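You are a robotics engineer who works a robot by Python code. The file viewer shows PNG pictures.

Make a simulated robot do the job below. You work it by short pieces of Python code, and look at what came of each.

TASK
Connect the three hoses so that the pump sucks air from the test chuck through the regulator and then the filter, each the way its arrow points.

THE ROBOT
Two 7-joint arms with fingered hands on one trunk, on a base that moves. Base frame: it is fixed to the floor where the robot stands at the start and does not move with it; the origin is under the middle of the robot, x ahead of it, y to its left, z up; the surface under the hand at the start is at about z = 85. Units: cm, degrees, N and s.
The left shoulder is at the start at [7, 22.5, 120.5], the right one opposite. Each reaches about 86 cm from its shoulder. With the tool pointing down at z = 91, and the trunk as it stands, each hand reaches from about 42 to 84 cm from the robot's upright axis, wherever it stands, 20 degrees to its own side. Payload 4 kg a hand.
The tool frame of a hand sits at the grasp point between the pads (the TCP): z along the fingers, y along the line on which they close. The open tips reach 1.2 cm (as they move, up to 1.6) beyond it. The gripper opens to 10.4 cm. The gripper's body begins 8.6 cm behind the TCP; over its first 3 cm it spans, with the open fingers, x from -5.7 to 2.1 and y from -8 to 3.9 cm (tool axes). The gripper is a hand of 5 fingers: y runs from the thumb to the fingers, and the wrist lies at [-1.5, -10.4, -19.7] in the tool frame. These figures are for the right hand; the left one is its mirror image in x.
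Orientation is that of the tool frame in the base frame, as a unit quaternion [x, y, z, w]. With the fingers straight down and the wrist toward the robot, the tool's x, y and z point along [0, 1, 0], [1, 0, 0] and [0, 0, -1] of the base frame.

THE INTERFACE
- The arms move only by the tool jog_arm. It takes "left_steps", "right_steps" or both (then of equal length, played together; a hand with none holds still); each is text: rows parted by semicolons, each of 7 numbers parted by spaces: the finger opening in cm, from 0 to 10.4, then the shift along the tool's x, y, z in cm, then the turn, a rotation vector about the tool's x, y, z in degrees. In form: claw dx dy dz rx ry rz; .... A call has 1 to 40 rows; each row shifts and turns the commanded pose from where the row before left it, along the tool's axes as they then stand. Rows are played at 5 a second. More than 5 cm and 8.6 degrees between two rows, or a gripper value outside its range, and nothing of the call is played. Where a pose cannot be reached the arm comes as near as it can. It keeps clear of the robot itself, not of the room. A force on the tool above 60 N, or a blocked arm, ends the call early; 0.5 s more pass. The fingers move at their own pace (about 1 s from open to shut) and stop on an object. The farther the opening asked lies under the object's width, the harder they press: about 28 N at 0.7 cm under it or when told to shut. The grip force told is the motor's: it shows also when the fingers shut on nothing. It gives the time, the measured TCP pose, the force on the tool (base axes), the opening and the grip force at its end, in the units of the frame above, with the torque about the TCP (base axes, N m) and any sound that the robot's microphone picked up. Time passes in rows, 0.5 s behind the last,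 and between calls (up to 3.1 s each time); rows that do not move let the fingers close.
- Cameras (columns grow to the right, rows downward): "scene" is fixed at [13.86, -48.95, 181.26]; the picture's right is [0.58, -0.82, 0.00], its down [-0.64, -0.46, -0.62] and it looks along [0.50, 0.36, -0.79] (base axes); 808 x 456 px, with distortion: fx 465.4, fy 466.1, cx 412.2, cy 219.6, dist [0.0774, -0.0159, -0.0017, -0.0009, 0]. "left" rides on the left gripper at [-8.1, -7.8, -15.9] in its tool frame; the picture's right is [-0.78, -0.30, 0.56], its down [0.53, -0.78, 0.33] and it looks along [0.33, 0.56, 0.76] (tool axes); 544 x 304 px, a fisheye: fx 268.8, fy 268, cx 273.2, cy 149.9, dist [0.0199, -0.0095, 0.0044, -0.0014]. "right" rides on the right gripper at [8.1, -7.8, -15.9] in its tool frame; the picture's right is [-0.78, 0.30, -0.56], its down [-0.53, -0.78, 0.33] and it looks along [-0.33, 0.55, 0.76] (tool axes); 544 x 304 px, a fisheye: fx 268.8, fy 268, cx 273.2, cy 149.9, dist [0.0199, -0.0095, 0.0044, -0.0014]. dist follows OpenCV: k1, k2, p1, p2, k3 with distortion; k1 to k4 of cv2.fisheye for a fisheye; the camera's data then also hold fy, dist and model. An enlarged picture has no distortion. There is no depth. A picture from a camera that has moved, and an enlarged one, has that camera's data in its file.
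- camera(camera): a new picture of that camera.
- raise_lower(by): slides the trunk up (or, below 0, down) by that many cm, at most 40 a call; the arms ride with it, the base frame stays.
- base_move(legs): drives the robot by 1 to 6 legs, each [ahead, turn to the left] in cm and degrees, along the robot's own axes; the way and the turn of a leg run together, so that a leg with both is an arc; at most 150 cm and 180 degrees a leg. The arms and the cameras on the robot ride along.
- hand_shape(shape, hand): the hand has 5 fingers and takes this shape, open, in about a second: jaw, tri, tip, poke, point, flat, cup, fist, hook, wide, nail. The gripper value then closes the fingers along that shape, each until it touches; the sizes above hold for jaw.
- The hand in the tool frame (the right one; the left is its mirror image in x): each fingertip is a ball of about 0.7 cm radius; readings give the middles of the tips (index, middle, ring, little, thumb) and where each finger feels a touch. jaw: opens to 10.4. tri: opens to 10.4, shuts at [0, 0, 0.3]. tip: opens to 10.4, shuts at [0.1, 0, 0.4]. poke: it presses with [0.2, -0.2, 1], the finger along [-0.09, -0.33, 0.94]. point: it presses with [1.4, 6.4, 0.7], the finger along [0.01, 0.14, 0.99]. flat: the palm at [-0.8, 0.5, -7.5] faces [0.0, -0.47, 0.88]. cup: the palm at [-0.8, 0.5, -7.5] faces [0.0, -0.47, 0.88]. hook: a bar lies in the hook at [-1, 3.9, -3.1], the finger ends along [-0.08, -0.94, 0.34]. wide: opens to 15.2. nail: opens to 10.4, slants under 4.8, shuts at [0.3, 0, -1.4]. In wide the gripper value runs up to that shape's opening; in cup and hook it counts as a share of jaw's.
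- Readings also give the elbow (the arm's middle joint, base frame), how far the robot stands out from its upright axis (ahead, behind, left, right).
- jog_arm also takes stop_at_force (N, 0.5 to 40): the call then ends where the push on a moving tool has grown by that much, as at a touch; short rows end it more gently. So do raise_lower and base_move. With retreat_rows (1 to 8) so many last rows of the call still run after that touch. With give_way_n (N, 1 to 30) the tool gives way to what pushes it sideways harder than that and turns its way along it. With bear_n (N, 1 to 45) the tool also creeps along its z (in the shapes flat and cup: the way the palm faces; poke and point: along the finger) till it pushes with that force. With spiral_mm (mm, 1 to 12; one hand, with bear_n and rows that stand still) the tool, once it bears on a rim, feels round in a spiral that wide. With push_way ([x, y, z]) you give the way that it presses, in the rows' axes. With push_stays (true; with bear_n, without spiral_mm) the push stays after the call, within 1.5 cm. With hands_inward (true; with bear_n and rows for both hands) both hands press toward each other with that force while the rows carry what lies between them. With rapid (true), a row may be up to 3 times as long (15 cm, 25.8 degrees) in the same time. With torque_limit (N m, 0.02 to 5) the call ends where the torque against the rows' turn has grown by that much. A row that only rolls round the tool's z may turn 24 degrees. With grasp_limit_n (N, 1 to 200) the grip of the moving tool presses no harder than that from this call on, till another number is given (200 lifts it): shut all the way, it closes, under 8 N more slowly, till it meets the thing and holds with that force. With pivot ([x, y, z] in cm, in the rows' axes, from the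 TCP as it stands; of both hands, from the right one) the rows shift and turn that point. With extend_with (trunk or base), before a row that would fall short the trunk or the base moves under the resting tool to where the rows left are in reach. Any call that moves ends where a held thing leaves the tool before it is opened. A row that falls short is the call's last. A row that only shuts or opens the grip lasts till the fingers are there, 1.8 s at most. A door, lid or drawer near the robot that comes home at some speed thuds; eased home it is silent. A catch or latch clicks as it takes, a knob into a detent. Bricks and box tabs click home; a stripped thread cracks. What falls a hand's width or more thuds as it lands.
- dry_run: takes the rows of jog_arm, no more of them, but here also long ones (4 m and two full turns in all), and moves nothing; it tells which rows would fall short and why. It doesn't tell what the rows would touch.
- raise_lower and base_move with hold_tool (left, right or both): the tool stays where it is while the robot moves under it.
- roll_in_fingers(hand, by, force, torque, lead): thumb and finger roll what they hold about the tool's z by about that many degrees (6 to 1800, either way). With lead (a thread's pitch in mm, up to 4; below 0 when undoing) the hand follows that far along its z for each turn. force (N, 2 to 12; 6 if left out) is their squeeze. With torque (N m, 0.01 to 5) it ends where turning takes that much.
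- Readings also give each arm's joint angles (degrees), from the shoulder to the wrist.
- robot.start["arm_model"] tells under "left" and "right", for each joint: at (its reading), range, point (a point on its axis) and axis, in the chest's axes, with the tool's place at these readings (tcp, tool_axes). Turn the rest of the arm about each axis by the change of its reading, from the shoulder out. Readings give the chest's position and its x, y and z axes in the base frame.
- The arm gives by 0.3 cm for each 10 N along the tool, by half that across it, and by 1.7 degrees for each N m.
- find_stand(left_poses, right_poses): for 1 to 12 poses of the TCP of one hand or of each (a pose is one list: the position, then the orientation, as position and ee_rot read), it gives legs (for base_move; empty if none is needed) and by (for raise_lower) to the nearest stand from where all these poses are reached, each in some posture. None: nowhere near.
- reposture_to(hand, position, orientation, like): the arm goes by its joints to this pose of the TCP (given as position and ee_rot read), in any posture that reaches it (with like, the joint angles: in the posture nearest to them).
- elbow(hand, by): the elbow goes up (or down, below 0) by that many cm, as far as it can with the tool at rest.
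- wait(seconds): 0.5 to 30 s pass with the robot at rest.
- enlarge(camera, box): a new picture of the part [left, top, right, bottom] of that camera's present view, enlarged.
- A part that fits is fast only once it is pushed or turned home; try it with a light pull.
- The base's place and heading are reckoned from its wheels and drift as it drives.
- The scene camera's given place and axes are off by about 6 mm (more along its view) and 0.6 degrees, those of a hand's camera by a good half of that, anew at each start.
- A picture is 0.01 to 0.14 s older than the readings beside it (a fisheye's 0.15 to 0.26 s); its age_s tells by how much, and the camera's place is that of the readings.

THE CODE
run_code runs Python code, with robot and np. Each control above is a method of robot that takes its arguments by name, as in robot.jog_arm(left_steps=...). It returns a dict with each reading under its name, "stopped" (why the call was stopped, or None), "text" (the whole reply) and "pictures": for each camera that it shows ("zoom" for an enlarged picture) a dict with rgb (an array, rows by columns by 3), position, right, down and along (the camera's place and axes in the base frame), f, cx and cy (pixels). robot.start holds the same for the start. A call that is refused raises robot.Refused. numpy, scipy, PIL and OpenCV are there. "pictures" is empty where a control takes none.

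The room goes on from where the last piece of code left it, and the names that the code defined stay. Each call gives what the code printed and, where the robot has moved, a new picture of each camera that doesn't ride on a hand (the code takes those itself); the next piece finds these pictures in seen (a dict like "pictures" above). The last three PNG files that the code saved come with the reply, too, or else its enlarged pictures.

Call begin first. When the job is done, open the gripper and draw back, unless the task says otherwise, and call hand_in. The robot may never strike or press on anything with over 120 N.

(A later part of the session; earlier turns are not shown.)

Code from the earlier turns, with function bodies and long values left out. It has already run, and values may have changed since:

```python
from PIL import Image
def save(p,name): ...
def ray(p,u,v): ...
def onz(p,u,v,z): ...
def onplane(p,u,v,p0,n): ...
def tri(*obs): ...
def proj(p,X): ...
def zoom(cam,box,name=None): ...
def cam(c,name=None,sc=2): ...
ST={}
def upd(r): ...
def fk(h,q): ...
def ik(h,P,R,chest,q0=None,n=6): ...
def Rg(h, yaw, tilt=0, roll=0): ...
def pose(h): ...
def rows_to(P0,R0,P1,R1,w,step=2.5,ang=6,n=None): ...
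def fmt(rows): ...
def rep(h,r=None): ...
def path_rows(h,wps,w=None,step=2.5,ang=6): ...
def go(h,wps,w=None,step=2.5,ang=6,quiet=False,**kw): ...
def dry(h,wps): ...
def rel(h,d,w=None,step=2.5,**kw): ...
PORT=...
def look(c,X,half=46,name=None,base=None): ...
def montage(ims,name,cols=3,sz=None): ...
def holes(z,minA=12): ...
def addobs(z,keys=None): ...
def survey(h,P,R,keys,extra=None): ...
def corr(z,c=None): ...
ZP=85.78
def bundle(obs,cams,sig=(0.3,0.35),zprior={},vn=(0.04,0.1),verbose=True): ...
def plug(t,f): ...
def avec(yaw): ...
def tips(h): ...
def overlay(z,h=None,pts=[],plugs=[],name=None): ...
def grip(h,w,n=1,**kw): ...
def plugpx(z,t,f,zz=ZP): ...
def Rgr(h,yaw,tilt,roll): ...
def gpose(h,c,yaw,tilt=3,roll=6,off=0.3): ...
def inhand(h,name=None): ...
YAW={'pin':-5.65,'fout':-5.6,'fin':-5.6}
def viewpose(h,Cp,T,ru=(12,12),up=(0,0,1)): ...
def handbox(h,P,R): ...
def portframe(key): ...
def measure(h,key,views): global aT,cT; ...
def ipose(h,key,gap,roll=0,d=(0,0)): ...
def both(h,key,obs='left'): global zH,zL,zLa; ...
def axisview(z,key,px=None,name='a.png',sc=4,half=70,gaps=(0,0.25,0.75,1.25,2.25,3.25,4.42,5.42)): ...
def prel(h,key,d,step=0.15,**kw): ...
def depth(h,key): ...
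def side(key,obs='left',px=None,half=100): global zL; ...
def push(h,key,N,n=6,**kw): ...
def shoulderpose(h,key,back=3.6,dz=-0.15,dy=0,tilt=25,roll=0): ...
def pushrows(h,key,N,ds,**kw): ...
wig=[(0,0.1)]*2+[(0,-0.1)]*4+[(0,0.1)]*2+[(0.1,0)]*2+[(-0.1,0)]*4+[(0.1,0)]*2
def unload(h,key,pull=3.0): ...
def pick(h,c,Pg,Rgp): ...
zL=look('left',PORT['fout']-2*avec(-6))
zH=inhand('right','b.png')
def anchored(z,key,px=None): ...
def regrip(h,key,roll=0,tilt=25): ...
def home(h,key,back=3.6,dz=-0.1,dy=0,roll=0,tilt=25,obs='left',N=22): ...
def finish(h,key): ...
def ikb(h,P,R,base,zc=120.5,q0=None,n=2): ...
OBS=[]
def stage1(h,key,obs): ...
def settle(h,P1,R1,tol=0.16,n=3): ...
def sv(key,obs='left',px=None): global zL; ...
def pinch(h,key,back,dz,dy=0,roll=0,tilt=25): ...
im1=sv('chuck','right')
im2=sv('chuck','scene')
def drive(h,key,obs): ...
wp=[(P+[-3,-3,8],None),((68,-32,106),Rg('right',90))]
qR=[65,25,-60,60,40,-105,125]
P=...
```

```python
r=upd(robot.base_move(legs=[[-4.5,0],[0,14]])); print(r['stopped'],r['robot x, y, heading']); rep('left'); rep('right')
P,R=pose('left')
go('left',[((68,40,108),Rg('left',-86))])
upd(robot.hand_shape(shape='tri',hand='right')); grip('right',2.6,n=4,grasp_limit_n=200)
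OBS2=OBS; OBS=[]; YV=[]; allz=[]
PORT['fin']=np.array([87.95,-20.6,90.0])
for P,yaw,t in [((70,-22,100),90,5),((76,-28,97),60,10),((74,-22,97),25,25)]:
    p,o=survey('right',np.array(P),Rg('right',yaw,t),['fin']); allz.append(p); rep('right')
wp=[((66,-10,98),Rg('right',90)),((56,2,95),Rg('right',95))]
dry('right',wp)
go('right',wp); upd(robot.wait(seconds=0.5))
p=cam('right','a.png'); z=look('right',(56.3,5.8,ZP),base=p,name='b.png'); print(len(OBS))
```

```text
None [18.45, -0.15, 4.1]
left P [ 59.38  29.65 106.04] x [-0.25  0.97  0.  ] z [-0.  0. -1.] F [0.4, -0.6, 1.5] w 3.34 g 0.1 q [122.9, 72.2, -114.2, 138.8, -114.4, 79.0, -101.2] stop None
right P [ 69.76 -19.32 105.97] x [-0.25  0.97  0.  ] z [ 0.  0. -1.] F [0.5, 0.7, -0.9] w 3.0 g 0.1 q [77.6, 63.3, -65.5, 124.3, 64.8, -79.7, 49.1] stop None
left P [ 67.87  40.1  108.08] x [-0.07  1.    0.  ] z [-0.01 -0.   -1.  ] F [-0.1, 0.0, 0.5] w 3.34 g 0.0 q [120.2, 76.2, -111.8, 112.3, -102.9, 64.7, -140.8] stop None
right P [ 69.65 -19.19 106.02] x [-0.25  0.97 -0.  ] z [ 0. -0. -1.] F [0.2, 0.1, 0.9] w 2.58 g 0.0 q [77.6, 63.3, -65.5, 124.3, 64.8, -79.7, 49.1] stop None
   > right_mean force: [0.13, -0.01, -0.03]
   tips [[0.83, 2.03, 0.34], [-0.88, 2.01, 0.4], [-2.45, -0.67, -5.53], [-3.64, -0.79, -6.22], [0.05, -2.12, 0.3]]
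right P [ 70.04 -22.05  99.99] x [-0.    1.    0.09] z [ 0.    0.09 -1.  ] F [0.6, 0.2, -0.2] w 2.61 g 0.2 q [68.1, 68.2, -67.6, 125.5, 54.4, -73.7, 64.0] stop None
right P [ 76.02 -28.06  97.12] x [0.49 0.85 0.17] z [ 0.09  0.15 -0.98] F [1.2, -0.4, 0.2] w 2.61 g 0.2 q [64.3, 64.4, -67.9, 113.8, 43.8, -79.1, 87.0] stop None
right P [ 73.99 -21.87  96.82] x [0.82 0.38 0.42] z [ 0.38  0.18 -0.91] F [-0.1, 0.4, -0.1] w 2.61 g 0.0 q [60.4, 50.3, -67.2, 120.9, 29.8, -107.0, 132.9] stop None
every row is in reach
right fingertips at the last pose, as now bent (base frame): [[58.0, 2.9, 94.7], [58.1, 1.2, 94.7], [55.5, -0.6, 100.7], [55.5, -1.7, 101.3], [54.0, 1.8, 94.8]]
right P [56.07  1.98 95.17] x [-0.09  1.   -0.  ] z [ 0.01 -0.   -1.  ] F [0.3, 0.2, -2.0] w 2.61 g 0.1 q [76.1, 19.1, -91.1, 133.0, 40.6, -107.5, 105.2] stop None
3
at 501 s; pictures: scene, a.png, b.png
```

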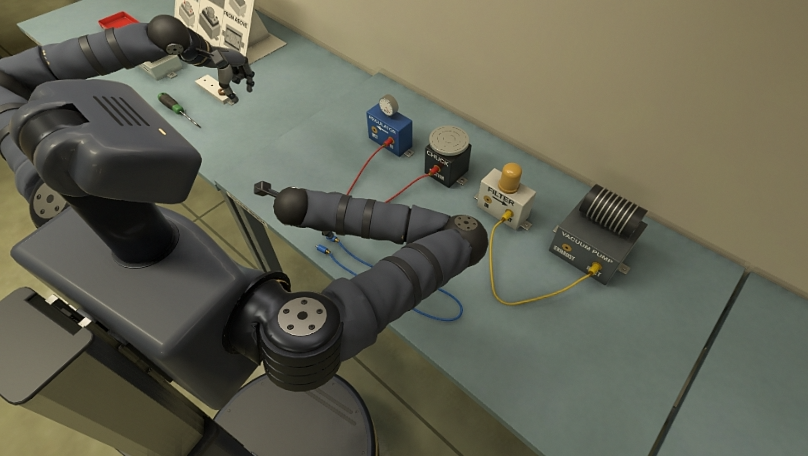

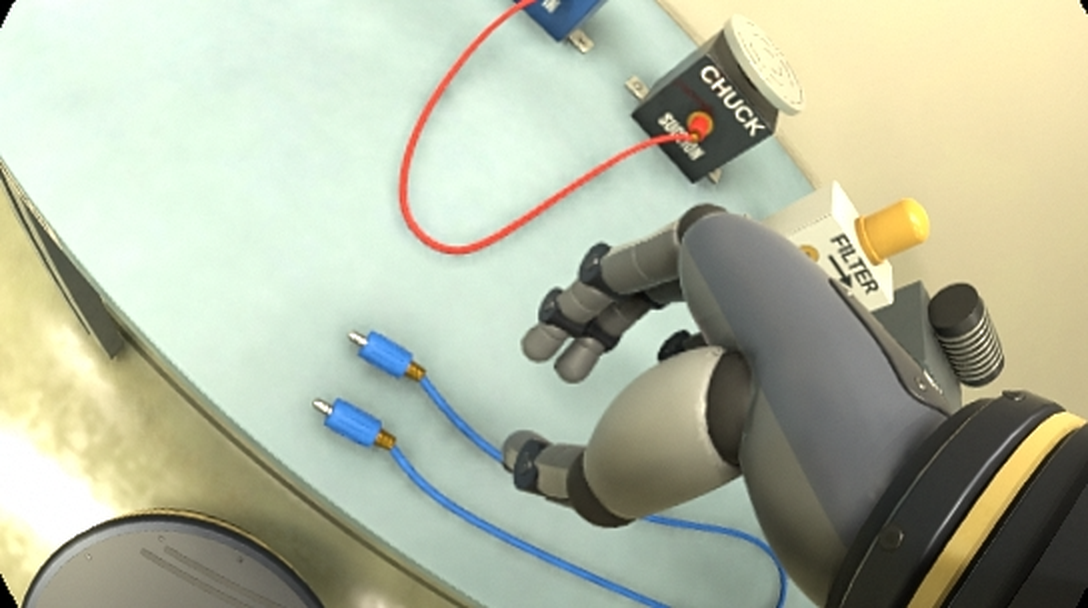

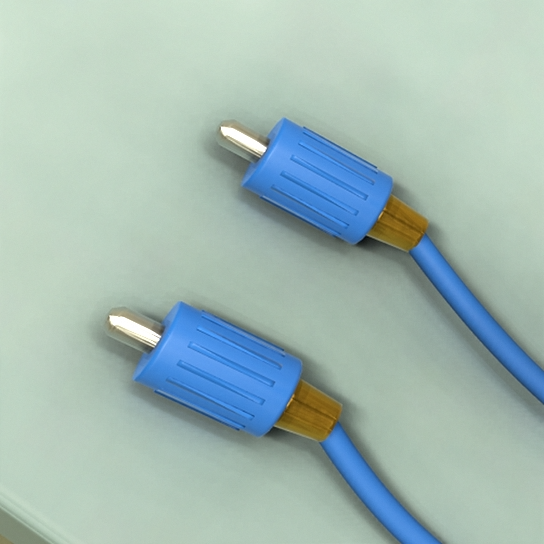

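```python
C,X=bundle(OBS,[],zprior={'fin':90.0},vn=(0.07,0.1)); 
dP=X['fin']-np.array([87.95,-20.6,90]); PORT['fin']=X['fin']; PORT['fout']=X['fin']+[-0.69,-6.57,0]
cb1,yb1=plugpx(z,(231,135),(419,236)); cb2,yb2=plugpx(z,(121,324),(332,424))
Pg,Rgp=gpose('right',cb1,yb1,tilt=3,roll=2,off=0.3)
dry('right',[(Pg+[0,0,5],Rgp),(Pg,Rgp)])
go('right',[(Pg+[0,0,5],Rgp),(Pg+[0,0,2.1],Rgp)],w=2.6,step=1.5)
upd(robot.wait(seconds=0.5))
z=look('right',cb1); overlay(z,'right',plugs=[(cb1,avec(yb1))],name='a.png');
```

```text
rms cm 0.005595171089424244 chi2 2.3124208649910387 dof 4
fin [ 87.91 -20.67  90.  ] [0.07 0.06 0.04]
plug [57.66  6.35 85.78] 96.1 len 4.06
plug [53.78  5.94 85.78] 95.9 len 4.07
every row is in reach
right fingertips at the last pose, as now bent (base frame): [[59.4, 7.1, 85.7], [59.6, 5.4, 85.7], [56.9, 3.2, 91.5], [56.9, 2.1, 92.0], [55.4, 5.9, 85.7]]
right P [57.6   6.19 88.11] x [-0.1   0.99  0.06] z [ 0.03  0.06 -1.  ] F [0.8, -0.1, 0.6] w 2.61 g 0.0 q [72.6, 15.0, -102.0, 123.0, 29.1, -96.1, 109.3] stop None
at 504 s; pictures: scene, a.png
```

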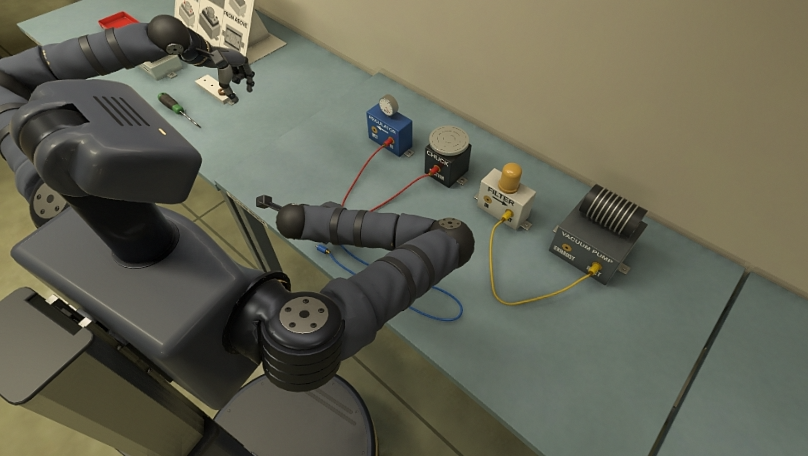

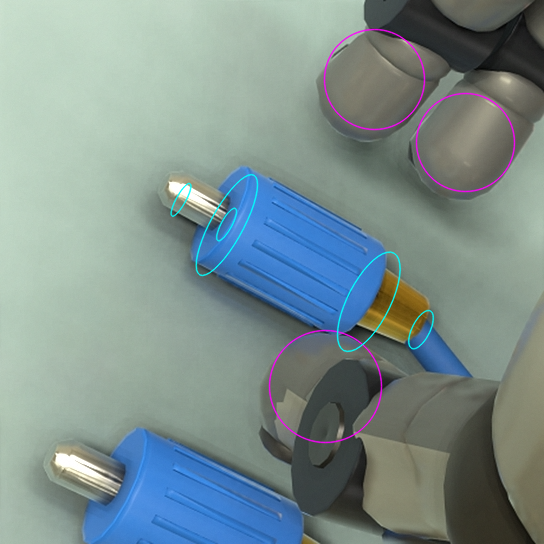

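```python
cb1,yb1=plugpx(z,(179,192),(420,325))
Pg,Rgp=gpose('right',cb1,yb1,tilt=3,roll=2,off=0.3)
zC=pick('right',cb1,Pg,Rgp)
```

```text
plug [57.72  6.4  85.78] 95.7 len 4.17
right P [57.6   6.08 86.29] x [-0.11  0.99  0.05] z [ 0.03  0.06 -1.  ] F [-0.3, 0.2, 0.6] w 2.62 g 0.0 q [71.4, 14.8, -104.5, 121.1, 26.8, -94.0, 109.9] stop stopped in row 7 (right hand): the force on the tool changed by as much as was asked; the commanded pose now lies on the row's line, as far along as the tool got
   > right_touch: [-, -, -, -, [0.27, -2.54, 1.02]]
   > stopped in row 7 (right hand): the force on the tool changed by as much as was asked; the commanded pose now lies on the row's line, as far along as the tool got
right P [57.58  6.09 86.29] x [-0.11  0.99  0.05] z [ 0.03  0.06 -1.  ] F [0.3, -0.1, 3.0] w 0.95 g 3.3 q [71.3, 14.8, -104.5, 121.1, 26.7, -94.0, 109.8] stop None
   > right_mean force: [0.11, -0.44, 3.53]
   > right_touch: [[0.91, 0.59, 0.5], [-0.83, 0.65, 0.57], -, -, [0.07, -1.14, 0.7]]
   tips [[0.89, 1.08, 0.41], [-0.79, 1.22, 0.36], [-2.45, -0.61, -6.05], [-3.56, -0.73, -6.6], [0.09, -1.6, 0.35]]
right P [57.57  6.09 86.26] x [-0.11  0.99  0.05] z [ 0.03  0.06 -1.  ] F [0.1, -0.2, 2.2] w 0.99 g 8.2 q [71.3, 14.8, -104.5, 121.1, 26.7, -94.0, 109.8] stop None
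   > right_mean force: [-0.1, -0.66, 2.63]
   > right_touch: [[0.93, 0.51, 0.41], [-0.86, 0.61, 0.42], -, -, [0.06, -1.0, 0.51]]
   tips [[0.89, 1.08, 0.41], [-0.88, 1.13, 0.45], [-2.5, -0.5, -6.52], [-3.69, -0.52, -7.04], [-0.03, -1.4, 0.3]]
right P [57.47  6.13 88.11] x [-0.11  0.99  0.05] z [ 0.03  0.06 -1.  ] F [0.1, 0.1, -0.4] w 0.98 g 8.0 q [72.6, 14.9, -102.3, 122.8, 28.9, -95.9, 109.1] stop None
   > right_touch: [[0.89, 0.64, 0.43], [-0.73, 0.61, 0.44], -, -, [-0.02, -0.87, 0.52]]
[[0.89, 1.08, 0.41], [-0.88, 1.13, 0.45], [-2.5, -0.5, -6.52], [-3.69, -0.52, -7.04], [-0.03, -1.4, 0.3]]
at 511 s; pictures: scene, a.png
```

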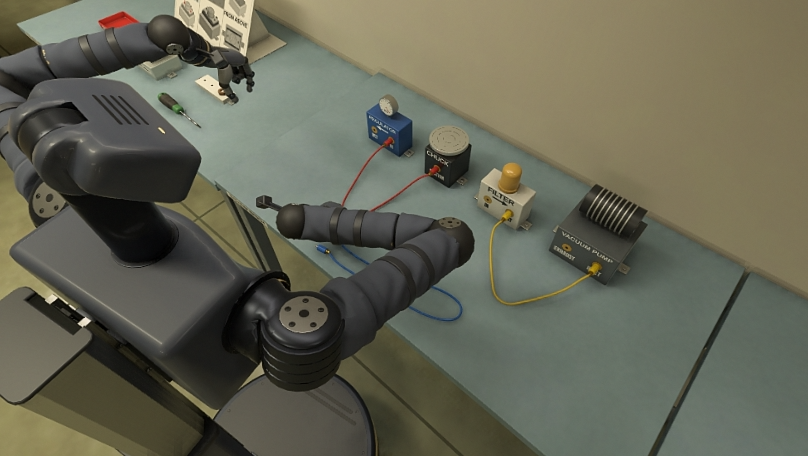

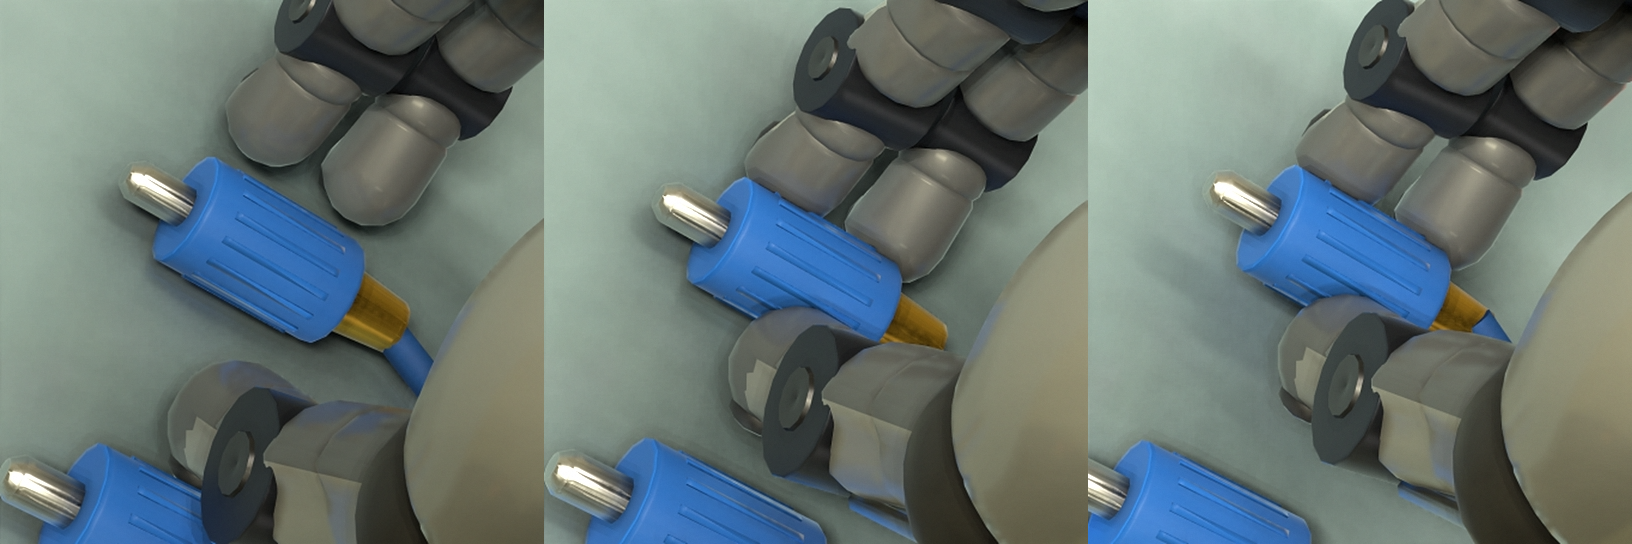

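```python
aT=np.array([1,-0.03,0.05]); aT/=np.linalg.norm(aT); cT=np.array([0.25,-0.22,0.58]); ROLL=8
P,R=pose('right'); Pi,Ri=ipose('right','fin',3,ROLL)
wp1=[(P+[0,0,6],None),((69,0,95),Rg('right',65,3)),((79,-10,95),Rg('right',35,3,5))]
wp2=[((81,-17,93),Rg('right',8,3,8)),(Pi+[-0.5,0,0.5],Ri),(Pi,None)]
dry('right',wp1+wp2+[ipose('right','fin',-1,ROLL)])
go('right',wp1,step=1.2,ang=4)
cam('right','a.png');
```

```text
every row is in reach
right fingertips at the last pose, as now bent (base frame): [[87.3, -22.0, 90.2], [85.6, -21.7, 90.1], [83.6, -20.8, 97.0], [82.4, -20.7, 97.5], [86.7, -19.4, 90.6]]
right P [ 79.2  -10.16  95.05] x [0.82 0.57 0.05] z [-0.01  0.1  -0.99] F [0.9, 0.6, -0.6] w 0.93 g 8.1 q [77.6, 24.9, -81.2, 88.0, 48.8, -106.4, 116.9] stop None
   > right_touch: [[0.93, 0.56, 0.36], [-0.79, 0.61, 0.46], -, -, [-0.01, -0.92, 0.34]]
at 517 s; pictures: scene, a.png
```

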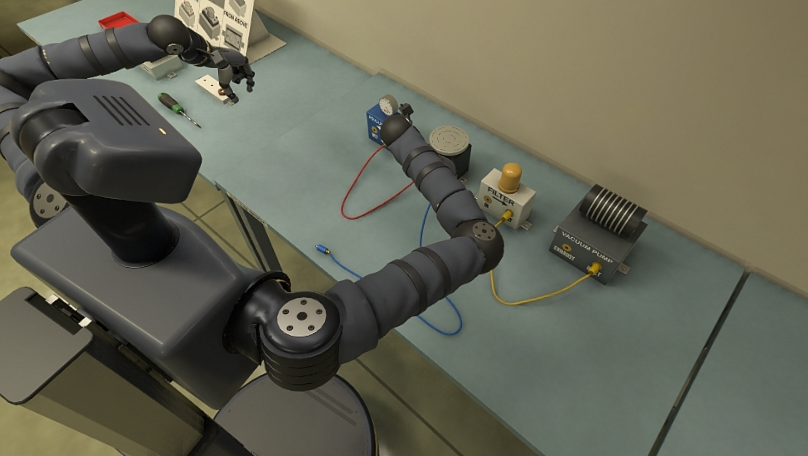

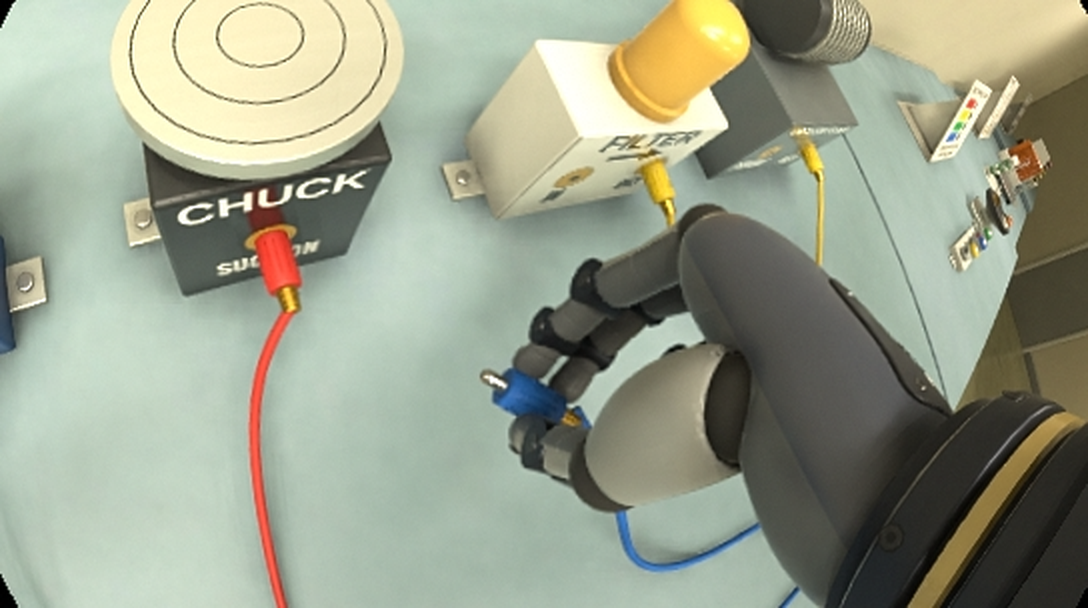

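```python
go('right',wp2,step=1.0,ang=4)
Pv,Rv=viewpose('left',(72,17,106.5),(86,-20.5,90),ru=(0,13))
print(Pv,handbox('left',Pv,Rv))
wpL=[((66,16,108),Rv),(Pv+[0,3,5],None),(Pv,None)]
dry('left',wpL)
print(ST['left_elbow'],ST['right_elbow'],handbox('right',*pose('right')))
```

```text
right P [ 82.3  -20.16  90.44] x [ 0.99 -0.14  0.05] z [ 0.06  0.13 -0.99] F [-0.6, 0.2, -0.3] w 0.93 g 8.2 q [77.4, 26.0, -83.8, 66.6, 59.1, -107.5, 140.7] stop None
   > right_touch: [[0.82, 0.56, 0.45], [-0.77, 0.6, 0.51], -, -, [-0.05, -0.9, 0.38]]
[71.23  0.95 95.5 ] (array([64.31, -3.66, 88.66]), array([ 83.8 ,  16.31, 100.39]), 'wrist', array([70.79, 23.14, 97.89]))
every row is in reach
left fingertips at the last pose, as now bent (base frame): [[73.2, -0.5, 95.2], [73.0, 5.5, 95.3], [73.0, 6.5, 93.9], [73.1, 7.3, 92.8], [68.9, 1.7, 95.9]]
[30.35, 54.82, 124.85] [57.44, -32.75, 114.0] (array([ 74.75, -29.41,  88.08]), array([ 85.64, -12.54, 104.24]), 'wrist', array([ 80.91, -12.25, 111.27]))
at 520 s; pictures: scene
```

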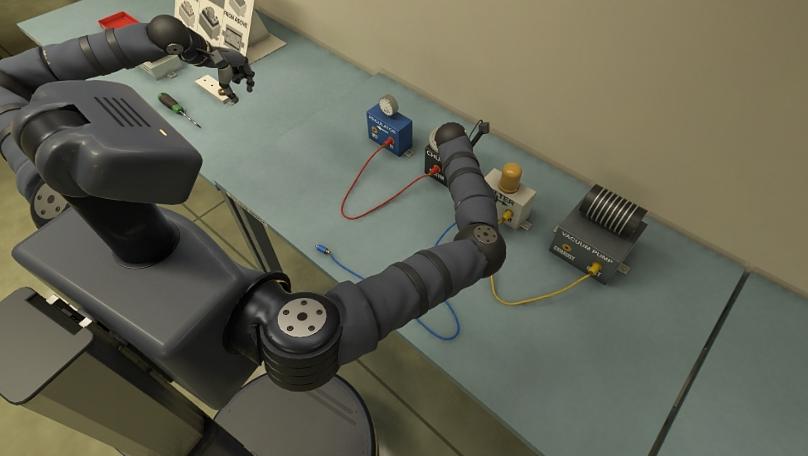

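```python
go('left',wpL,step=2.5,ang=7,stop_at_force=10); print(ST['left_elbow'])
both('right','fin',obs='left')
```

```text
left P [71.43  0.89 95.51] x [-0.07  0.17 -0.98] z [-0.45 -0.88 -0.12] F [-0.3, -0.3, 1.7] w 3.34 g 0.0 q [44.3, 28.8, -56.0, 77.8, -52.2, 46.8, -170.5] stop None
[44.15, 38.83, 100.16]
pred L [[278. 323.]
 [341. 452.]] pred H [[137. 203.]
 [402. 341.]]
at 539 s; pictures: scene, a.png, b.png
```

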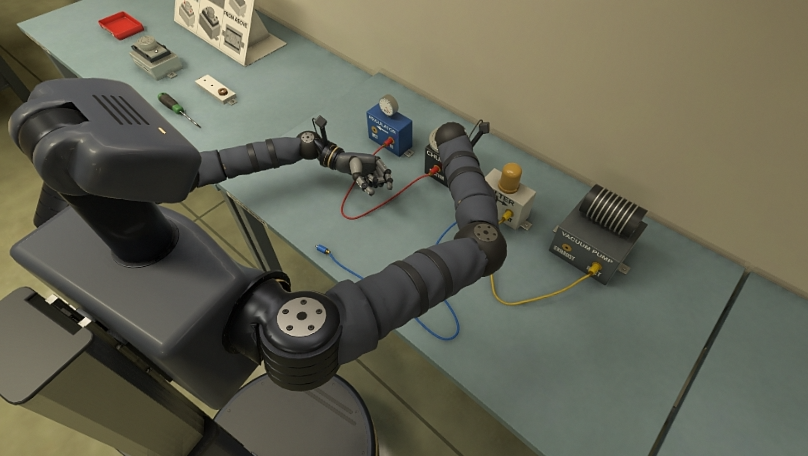

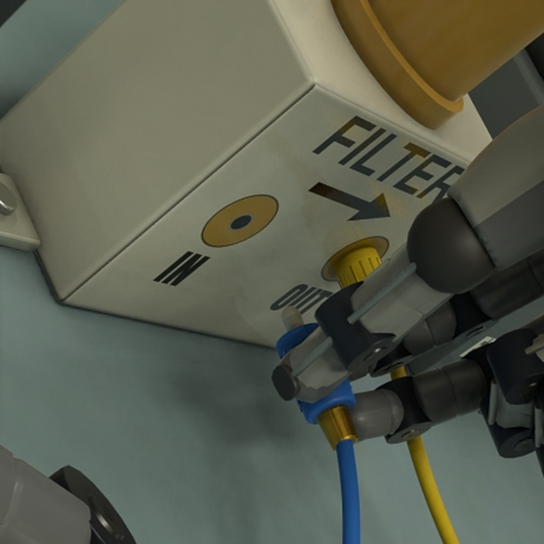

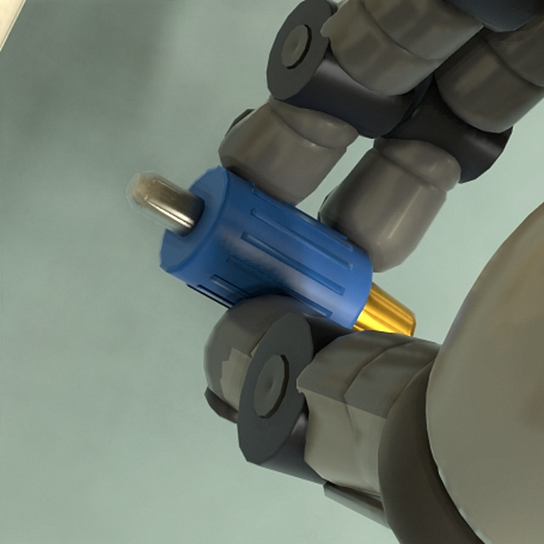

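```python
zLa=anchored(zL,'fin',px=(240.5,221.5))
SH={'left':np.array([zLa['cx']-zL['cx'],zLa['cy']-zL['cy']])}
measure('right','fin',[(zLa,(290,315),(345,441)),(corr(zH),(146,191),(406,336))])
go('right',[ipose('right','fin',2.5,ROLL),ipose('right','fin',0.7,ROLL)],step=0.4,ang=3,stop_at_force=3); depth('right','fin')
im1=sv('fin','left'); zH=inhand('right'); montage([im1,zH],'a.png',2)
```

```text
anchor fin [ 0.18 -0.09]
tip apex rel port (in,left,up) [-3.05  0.06  0.16] res [0.03 0.03] [0.1 0.1] len 4.08 yaw err -1.8 pitch 1.0
in tool c [ 0.31 -0.2   0.42] a [1.   0.   0.03]
right P [ 84.67 -20.69  90.35] x [ 0.99 -0.11  0.03] z [ 0.05  0.14 -0.99] F [-0.6, 0.2, -0.2] w 0.93 g 8.2 q [78.5, 23.1, -84.9, 58.1, 59.2, -103.9, 134.0] stop None
   > right_touch: [[0.88, 0.57, 0.46], [-0.64, 0.68, 0.53], -, -, [0.02, -0.86, 0.46]]
   apex rel port [-0.65 -0.11 -0.03] F [-0.62  0.14 -0.2 ] tips [[0.89, 1.08, 0.41], [-0.92, 1.08, 0.42], [-0.03, -1.4, 0.3]]
anchor fin [ 0.18 -0.09]
crop origin 163 169 scale 4
at 542 s; pictures: scene, a.png
```

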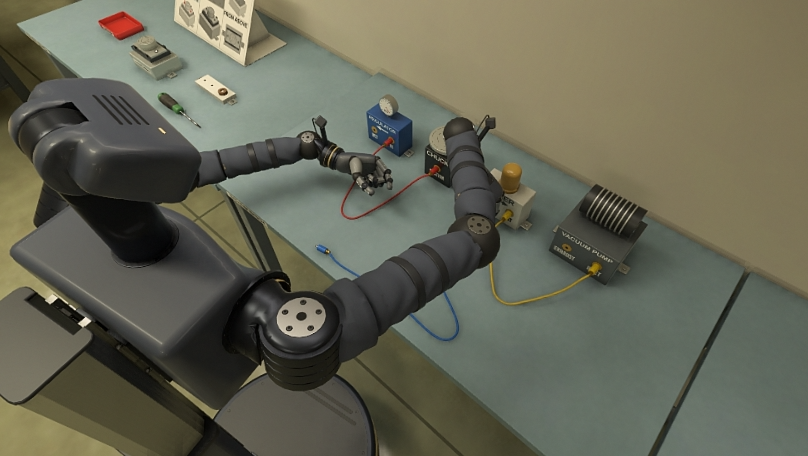

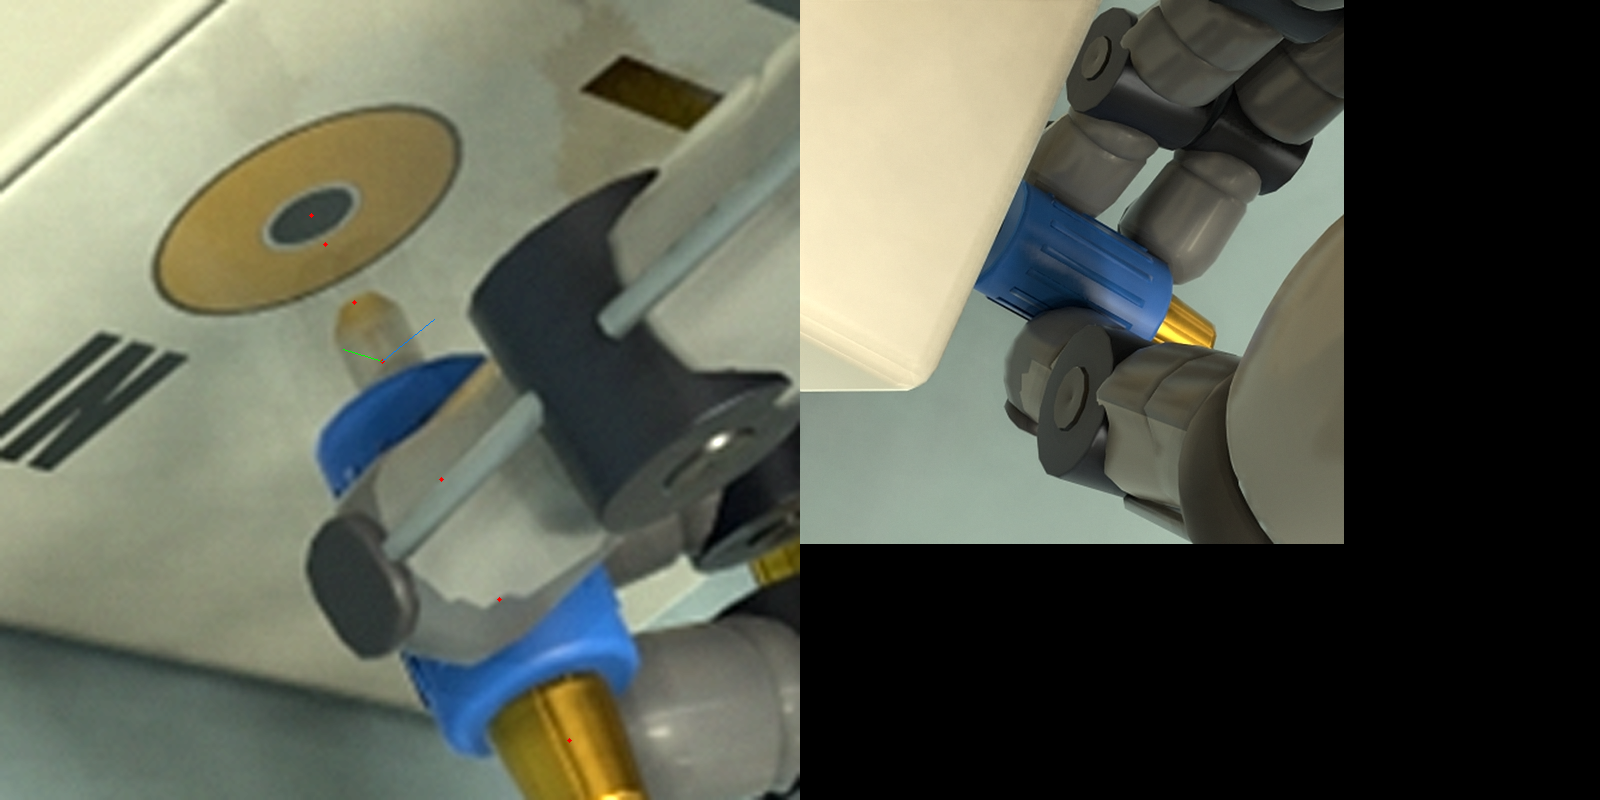

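```python
prel('right','fin',(0.3,0.03,0.0),quiet=True)
prel('right','fin',(1.2,0,0),step=0.1,stop_at_force=3.5); depth('right','fin')
im1=sv('fin','left'); Image.fromarray(im1).save('a.png')
```

```text
right P [ 85.48 -20.72  90.4 ] x [ 0.99 -0.11  0.03] z [ 0.05  0.14 -0.99] F [-1.3, -0.3, -0.2] w 0.88 g 7.9 q [78.7, 21.2, -84.9, 53.8, 58.7, -102.9, 131.8] stop stopped in row 10 (right hand): the force on the tool changed by as much as was asked; the commanded pose now lies on the row's line, as far along as the tool got
   > right_touch: [[0.84, 0.62, 0.45], [-0.75, 0.57, 0.43], -, -, [0.06, -0.9, 0.48]]
   > stopped in row 10 (right hand): the force on the tool changed by as much as was asked; the commanded pose now lies on the row's line, as far along as the tool got
   apex rel port [ 0.16 -0.06  0.02] F [-1.26 -0.43 -0.2 ] tips [[0.84, 1.01, 0.38], [-0.92, 1.08, 0.42], [-0.03, -1.4, 0.3]]
anchor fin [ 0.18 -0.09]
crop origin 162 169 scale 4
at 546 s; pictures: scene, a.png
```

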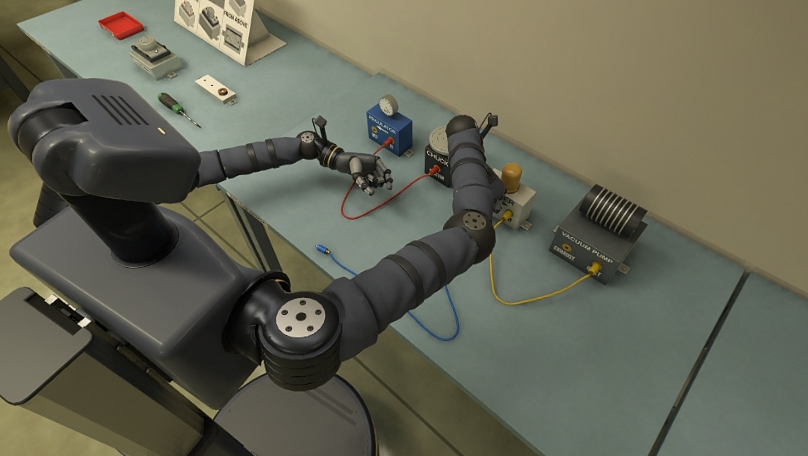

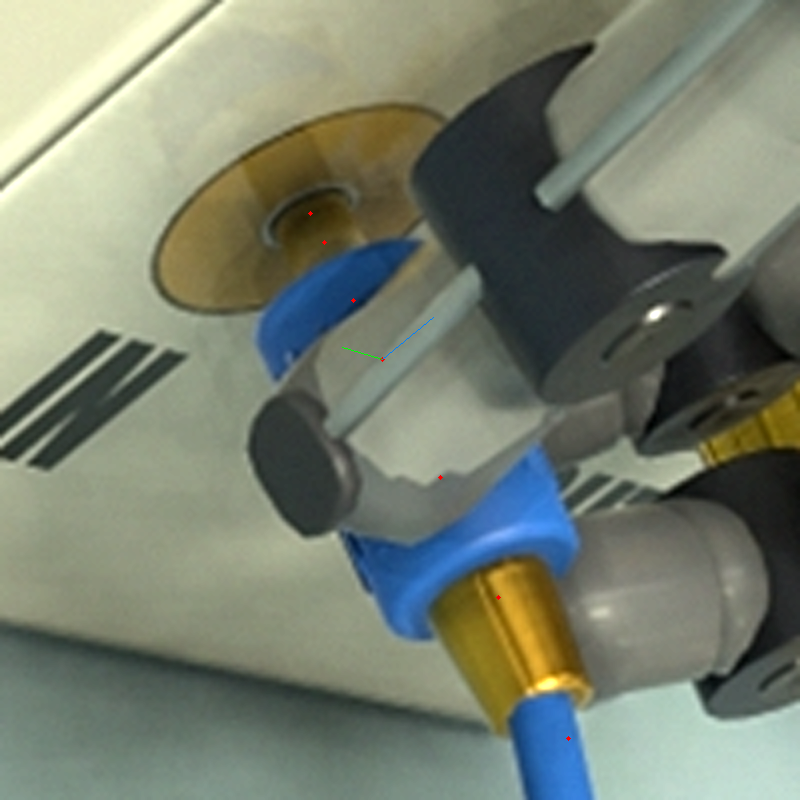

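```python
stage1('right','fin','left'); print(ST['right_torque'])
Ps,Rs=shoulderpose('right','fin',back=3.5,dz=-0.05,roll=3); P,R=pose('right')
dry('right',[(P+[-2,0,3.5],None),(Ps+[0,0,4.5],Rs),(Ps,None),(Ps+[1.5,0,0],None)])
```

```text
right P [ 85.81 -20.81  90.59] x [ 0.99 -0.11  0.03] z [ 0.04  0.14 -0.99] F [-7.8, 0.6, 1.8] w 0.76 g 14.9 q [78.8, 20.4, -84.7, 51.8, 58.4, -102.5, 130.5] stop None
   > right_mean force: [-7.41, 0.66, 0.45]
   > right_touch: [[0.76, 0.48, 0.51], [-0.84, 0.6, 0.37], -, -, [0.0, -0.84, 0.4]]
  tips [[0.81, 0.96, 0.46], [0.07, -1.23, 0.25]]
   apex rel port [ 0.5  -0.1   0.21] F [-7.82 -0.22  1.8 ] tips [[0.81, 0.96, 0.46], [-0.92, 1.08, 0.42], [0.07, -1.23, 0.25]]
right P [ 86.05 -20.94  90.57] x [ 0.99 -0.11  0.03] z [ 0.04  0.14 -0.99] F [-9.4, 0.9, 0.3] w 0.77 g 17.7 q [78.8, 19.9, -84.5, 50.6, 58.1, -102.3, 129.9] stop None
   > right_mean force: [-10.11, 0.95, 0.71]
   > right_touch: [[0.67, 0.47, 0.39], [-0.86, 0.5, 0.38], -, -, [-0.12, -0.9, 0.38]]
  tips [[0.81, 0.96, 0.46], [-0.02, -1.3, 0.31]]
   apex rel port [ 0.75 -0.21  0.18] F [-9.44 -0.09  0.3 ] tips [[0.81, 0.96, 0.46], [-0.97, 1.03, 0.41], [-0.02, -1.3, 0.31]]
anchor fin [ 0.18 -0.09]
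crop origin 165 168 scale 4
  F [-9.88 -0.34  0.06] g 17.9
  F [-5.25 -0.11  0.36] g 12.4
  F [-0.87  1.25  1.23] g 12.5
  F [0.96 1.97 0.86] g 11.8
  F [ 1.57  0.18 -0.32] g 12.1
anchor fin [ 0.18 -0.09]
crop origin 162 170 scale 4
[-0.03, 0.01, 0.01]
every row is in reach
right fingertips at the last pose, as now bent (base frame): [[86.5, -21.5, 90.0], [85.1, -21.4, 89.4], [80.8, -19.6, 95.0], [79.5, -19.5, 94.9], [86.1, -19.1, 90.0]]
at 560 s; pictures: scene, a.png
```

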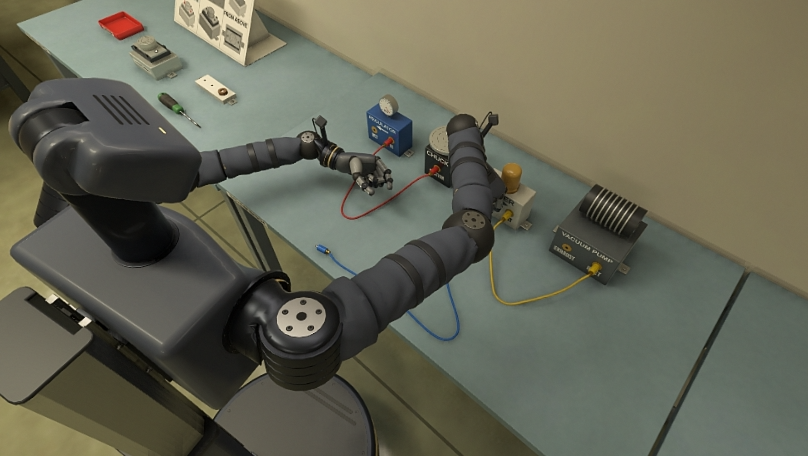

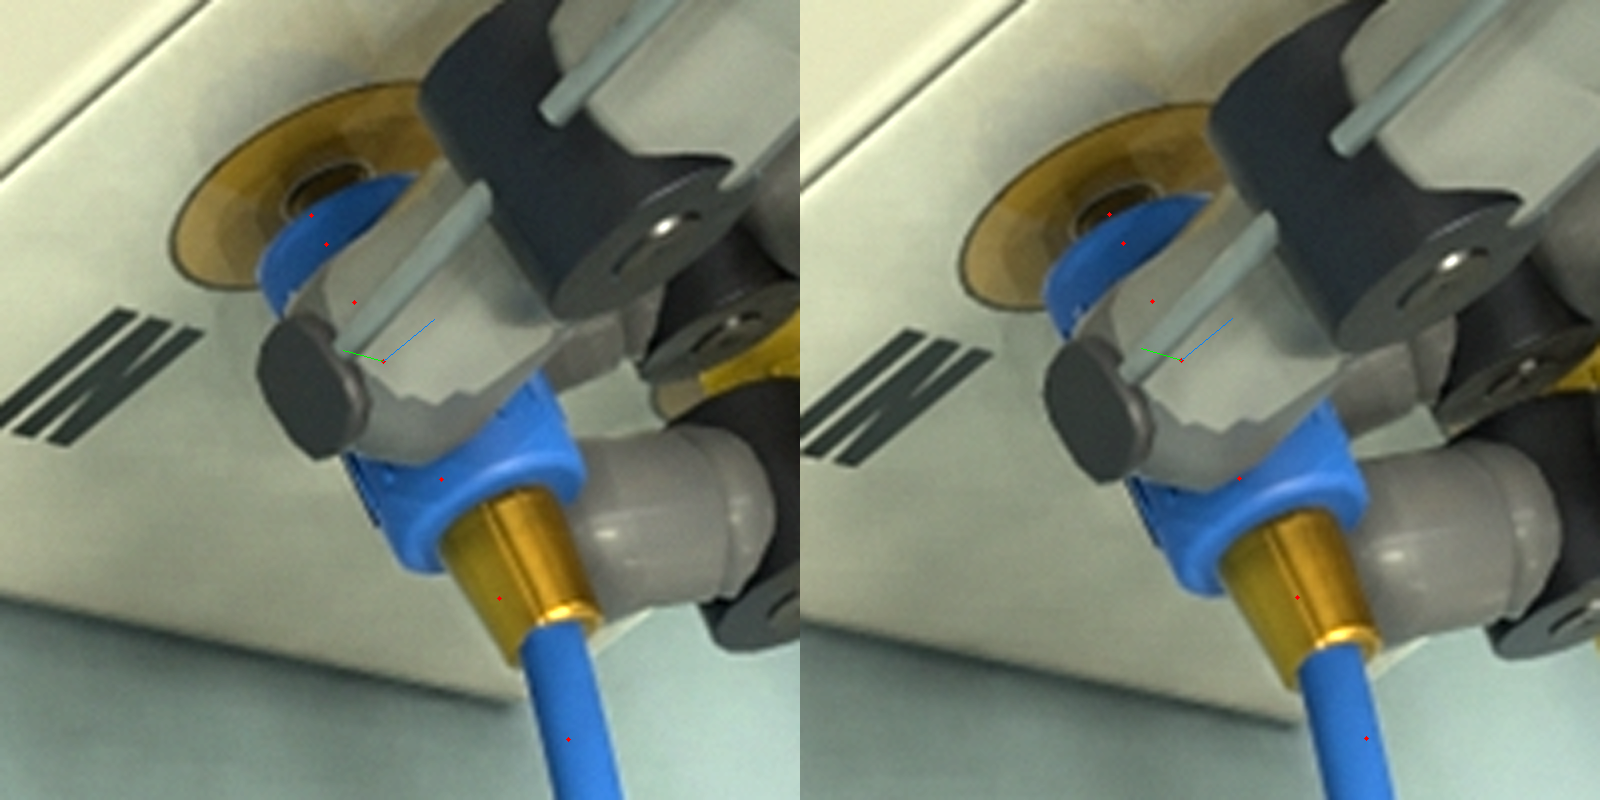

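```python
z=regrip('right','fin',roll=3)
im0=overlay(z,'right',plugs=[(PORT['fin']-1.52*avec(-6),avec(-6))]); im1=sv('fin','left')
z=pinch('right','fin',3.6,0.0,roll=3)
montage([im0,z],'a.png',2); montage([im1,sv('fin','left')],'b.png',2)
```

```text
right P [ 85.83 -20.58  90.63] x [ 0.99 -0.11  0.03] z [ 0.05  0.14 -0.99] F [-0.4, -0.5, -0.4] w 3.01 g 0.1 q [78.6, 20.7, -84.2, 52.7, 58.0, -102.9, 131.1] stop None
   > right_mean force: [-0.05, 0.17, -0.01]
   tips [[0.86, 2.3, 0.35], [-0.98, 2.33, 0.4], [-2.47, -0.75, -5.56], [-3.69, -0.71, -6.32], [-0.03, -2.39, 0.34]]
right P [ 84.17 -20.33  94.79] x [ 0.9  -0.12  0.42] z [ 0.43 -0.   -0.9 ] F [0.2, -0.4, 0.0] w 3.24 g 0.1 q [78.1, 29.5, -86.6, 81.8, 44.2, -107.2, 157.3] stop None
   > right_mean force: [-0.19, -0.19, 0.29]
   tips [[0.08, 2.31, 0.4], [-0.9, -0.43, -4.68], [-2.47, -0.75, -5.56], [-3.62, -0.84, -6.23], [0.0, -2.35, 0.28]]
anchor fin [ 0.18 -0.09]
crop origin 161 170 scale 4
settled [ 0.06  0.06 -0.04]
right P [ 84.18 -20.22  90.24] x [ 0.9  -0.12  0.42] z [ 0.42  0.01 -0.91] F [-0.4, 0.9, 0.4] w 0.24 g 8.1 q [75.8, 28.7, -89.5, 79.4, 43.7, -102.5, 159.0] stop None
   > right_mean force: [-0.15, 0.07, 0.11]
   > right_touch: [[0.1, 0.65, 0.4], -, -, -, [0.02, -0.28, 0.45]]
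   tips [[0.15, 1.07, 0.37], [-0.9, -0.32, -5.62], [-2.42, -0.56, -6.37], [-3.63, -0.73, -6.88], [-0.05, -0.8, 0.35]]
anchor fin [ 0.18 -0.09]
crop origin 161 169 scale 4
at 574 s; pictures: scene, a.png, b.png
```

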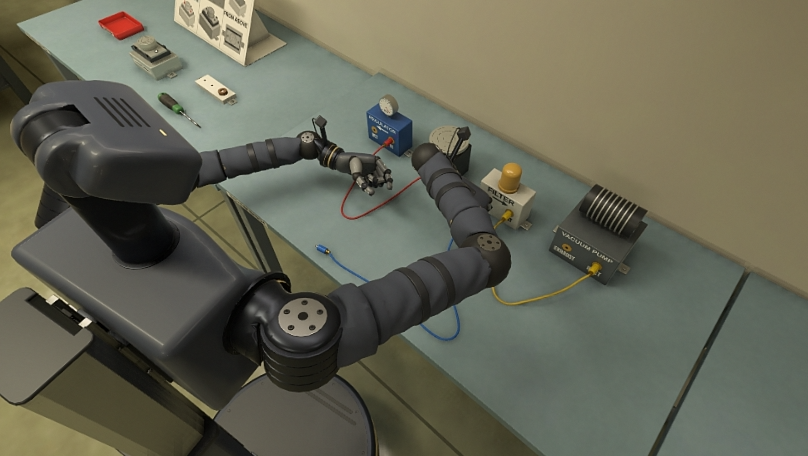

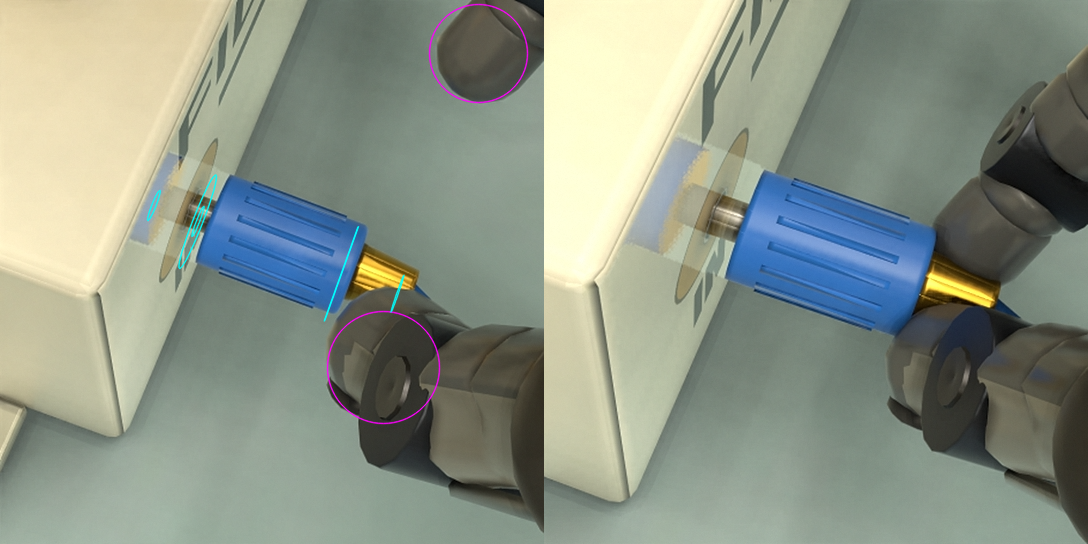

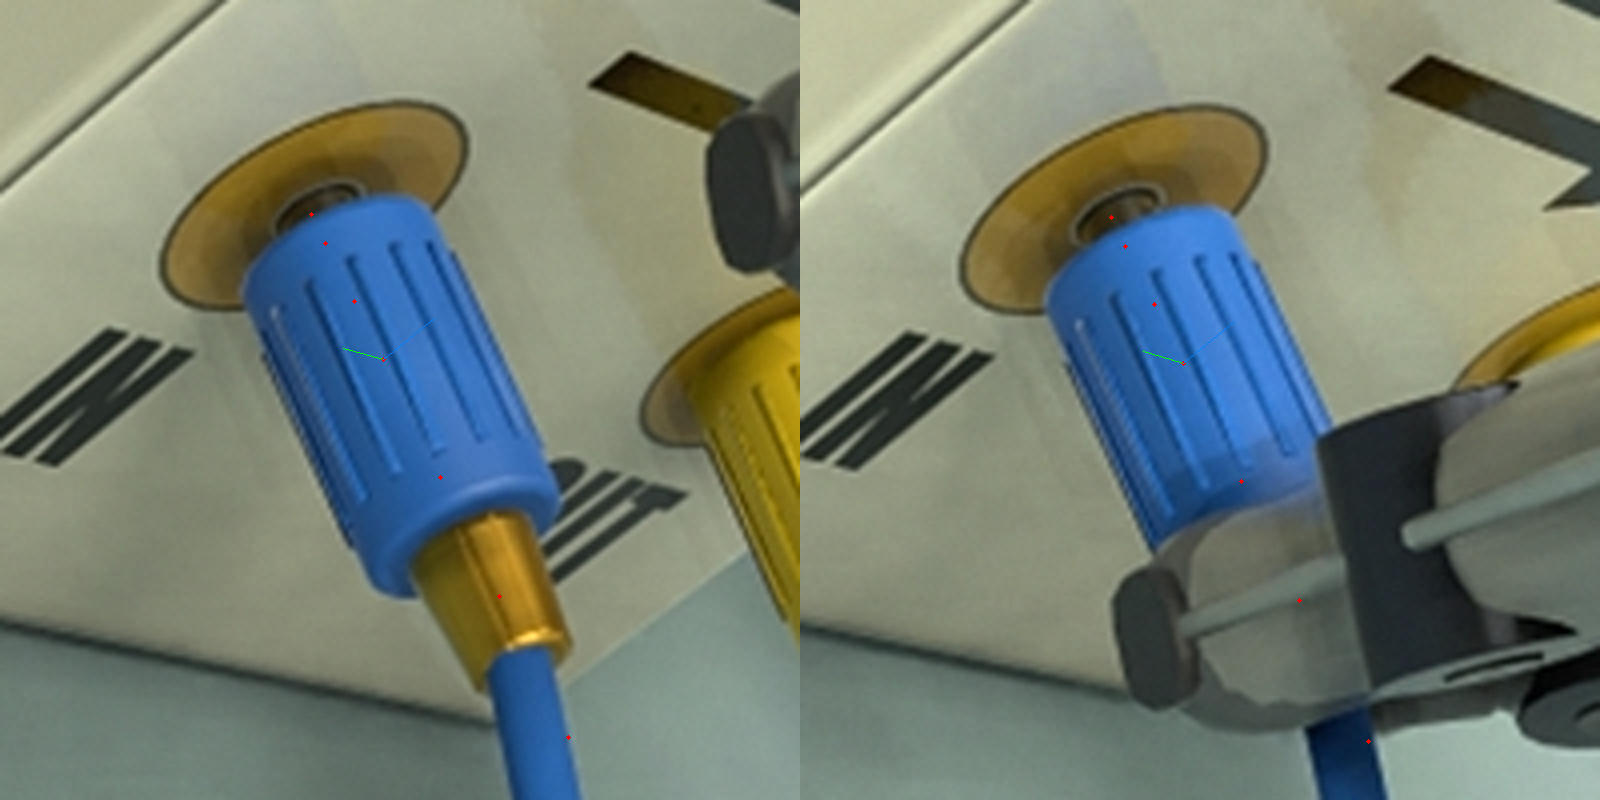

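```python
drive('right','fin','left')
```

```text
right P [ 84.55 -20.33  90.25] x [ 0.9  -0.12  0.41] z [ 0.42  0.   -0.91] F [-12.5, -1.5, 0.1] w 0.2 g 17.9 q [75.9, 28.0, -89.4, 77.5, 43.9, -102.3, 157.9] stop None
   > right_mean force: [-11.61, -0.71, -0.35]
   > right_touch: [[0.05, 0.82, 0.39], -, -, -, [-0.23, -0.07, 0.33]]
  tips [[0.15, 1.07, 0.37], [-0.32, -0.62, 0.32]]
right P [ 84.64 -20.44  90.29] x [ 0.9  -0.12  0.41] z [ 0.41  0.   -0.91] F [-13.5, -1.0, 0.1] w 0.2 g 20.1 q [75.8, 27.8, -89.0, 77.1, 43.7, -102.2, 157.5] stop None
   > right_mean force: [-14.19, -1.54, -0.07]
   > right_touch: [[0.11, 0.83, 0.43], -, -, -, [-0.27, 0.01, 0.3]]
  tips [[0.08, 1.17, 0.33], [-0.37, -0.47, 0.27]]
right P [ 84.89 -20.5   90.39] x [ 0.9  -0.12  0.41] z [ 0.41  0.   -0.91] F [-20.9, -3.8, -0.6] w 0.2 g 24.9 q [75.7, 27.2, -88.6, 75.6, 43.6, -102.3, 156.7] stop None
   > right_mean force: [-20.2, -3.1, -0.42]
   > right_touch: [[0.13, 0.95, 0.5], -, -, -, [-0.4, 0.17, 0.26]]
  tips [[0.08, 1.17, 0.33], [-0.49, -0.4, 0.2]]
anchor fin [ 0.18 -0.09]
crop origin 163 171 scale 4
at 586 s; pictures: scene, a.png, b.png
```

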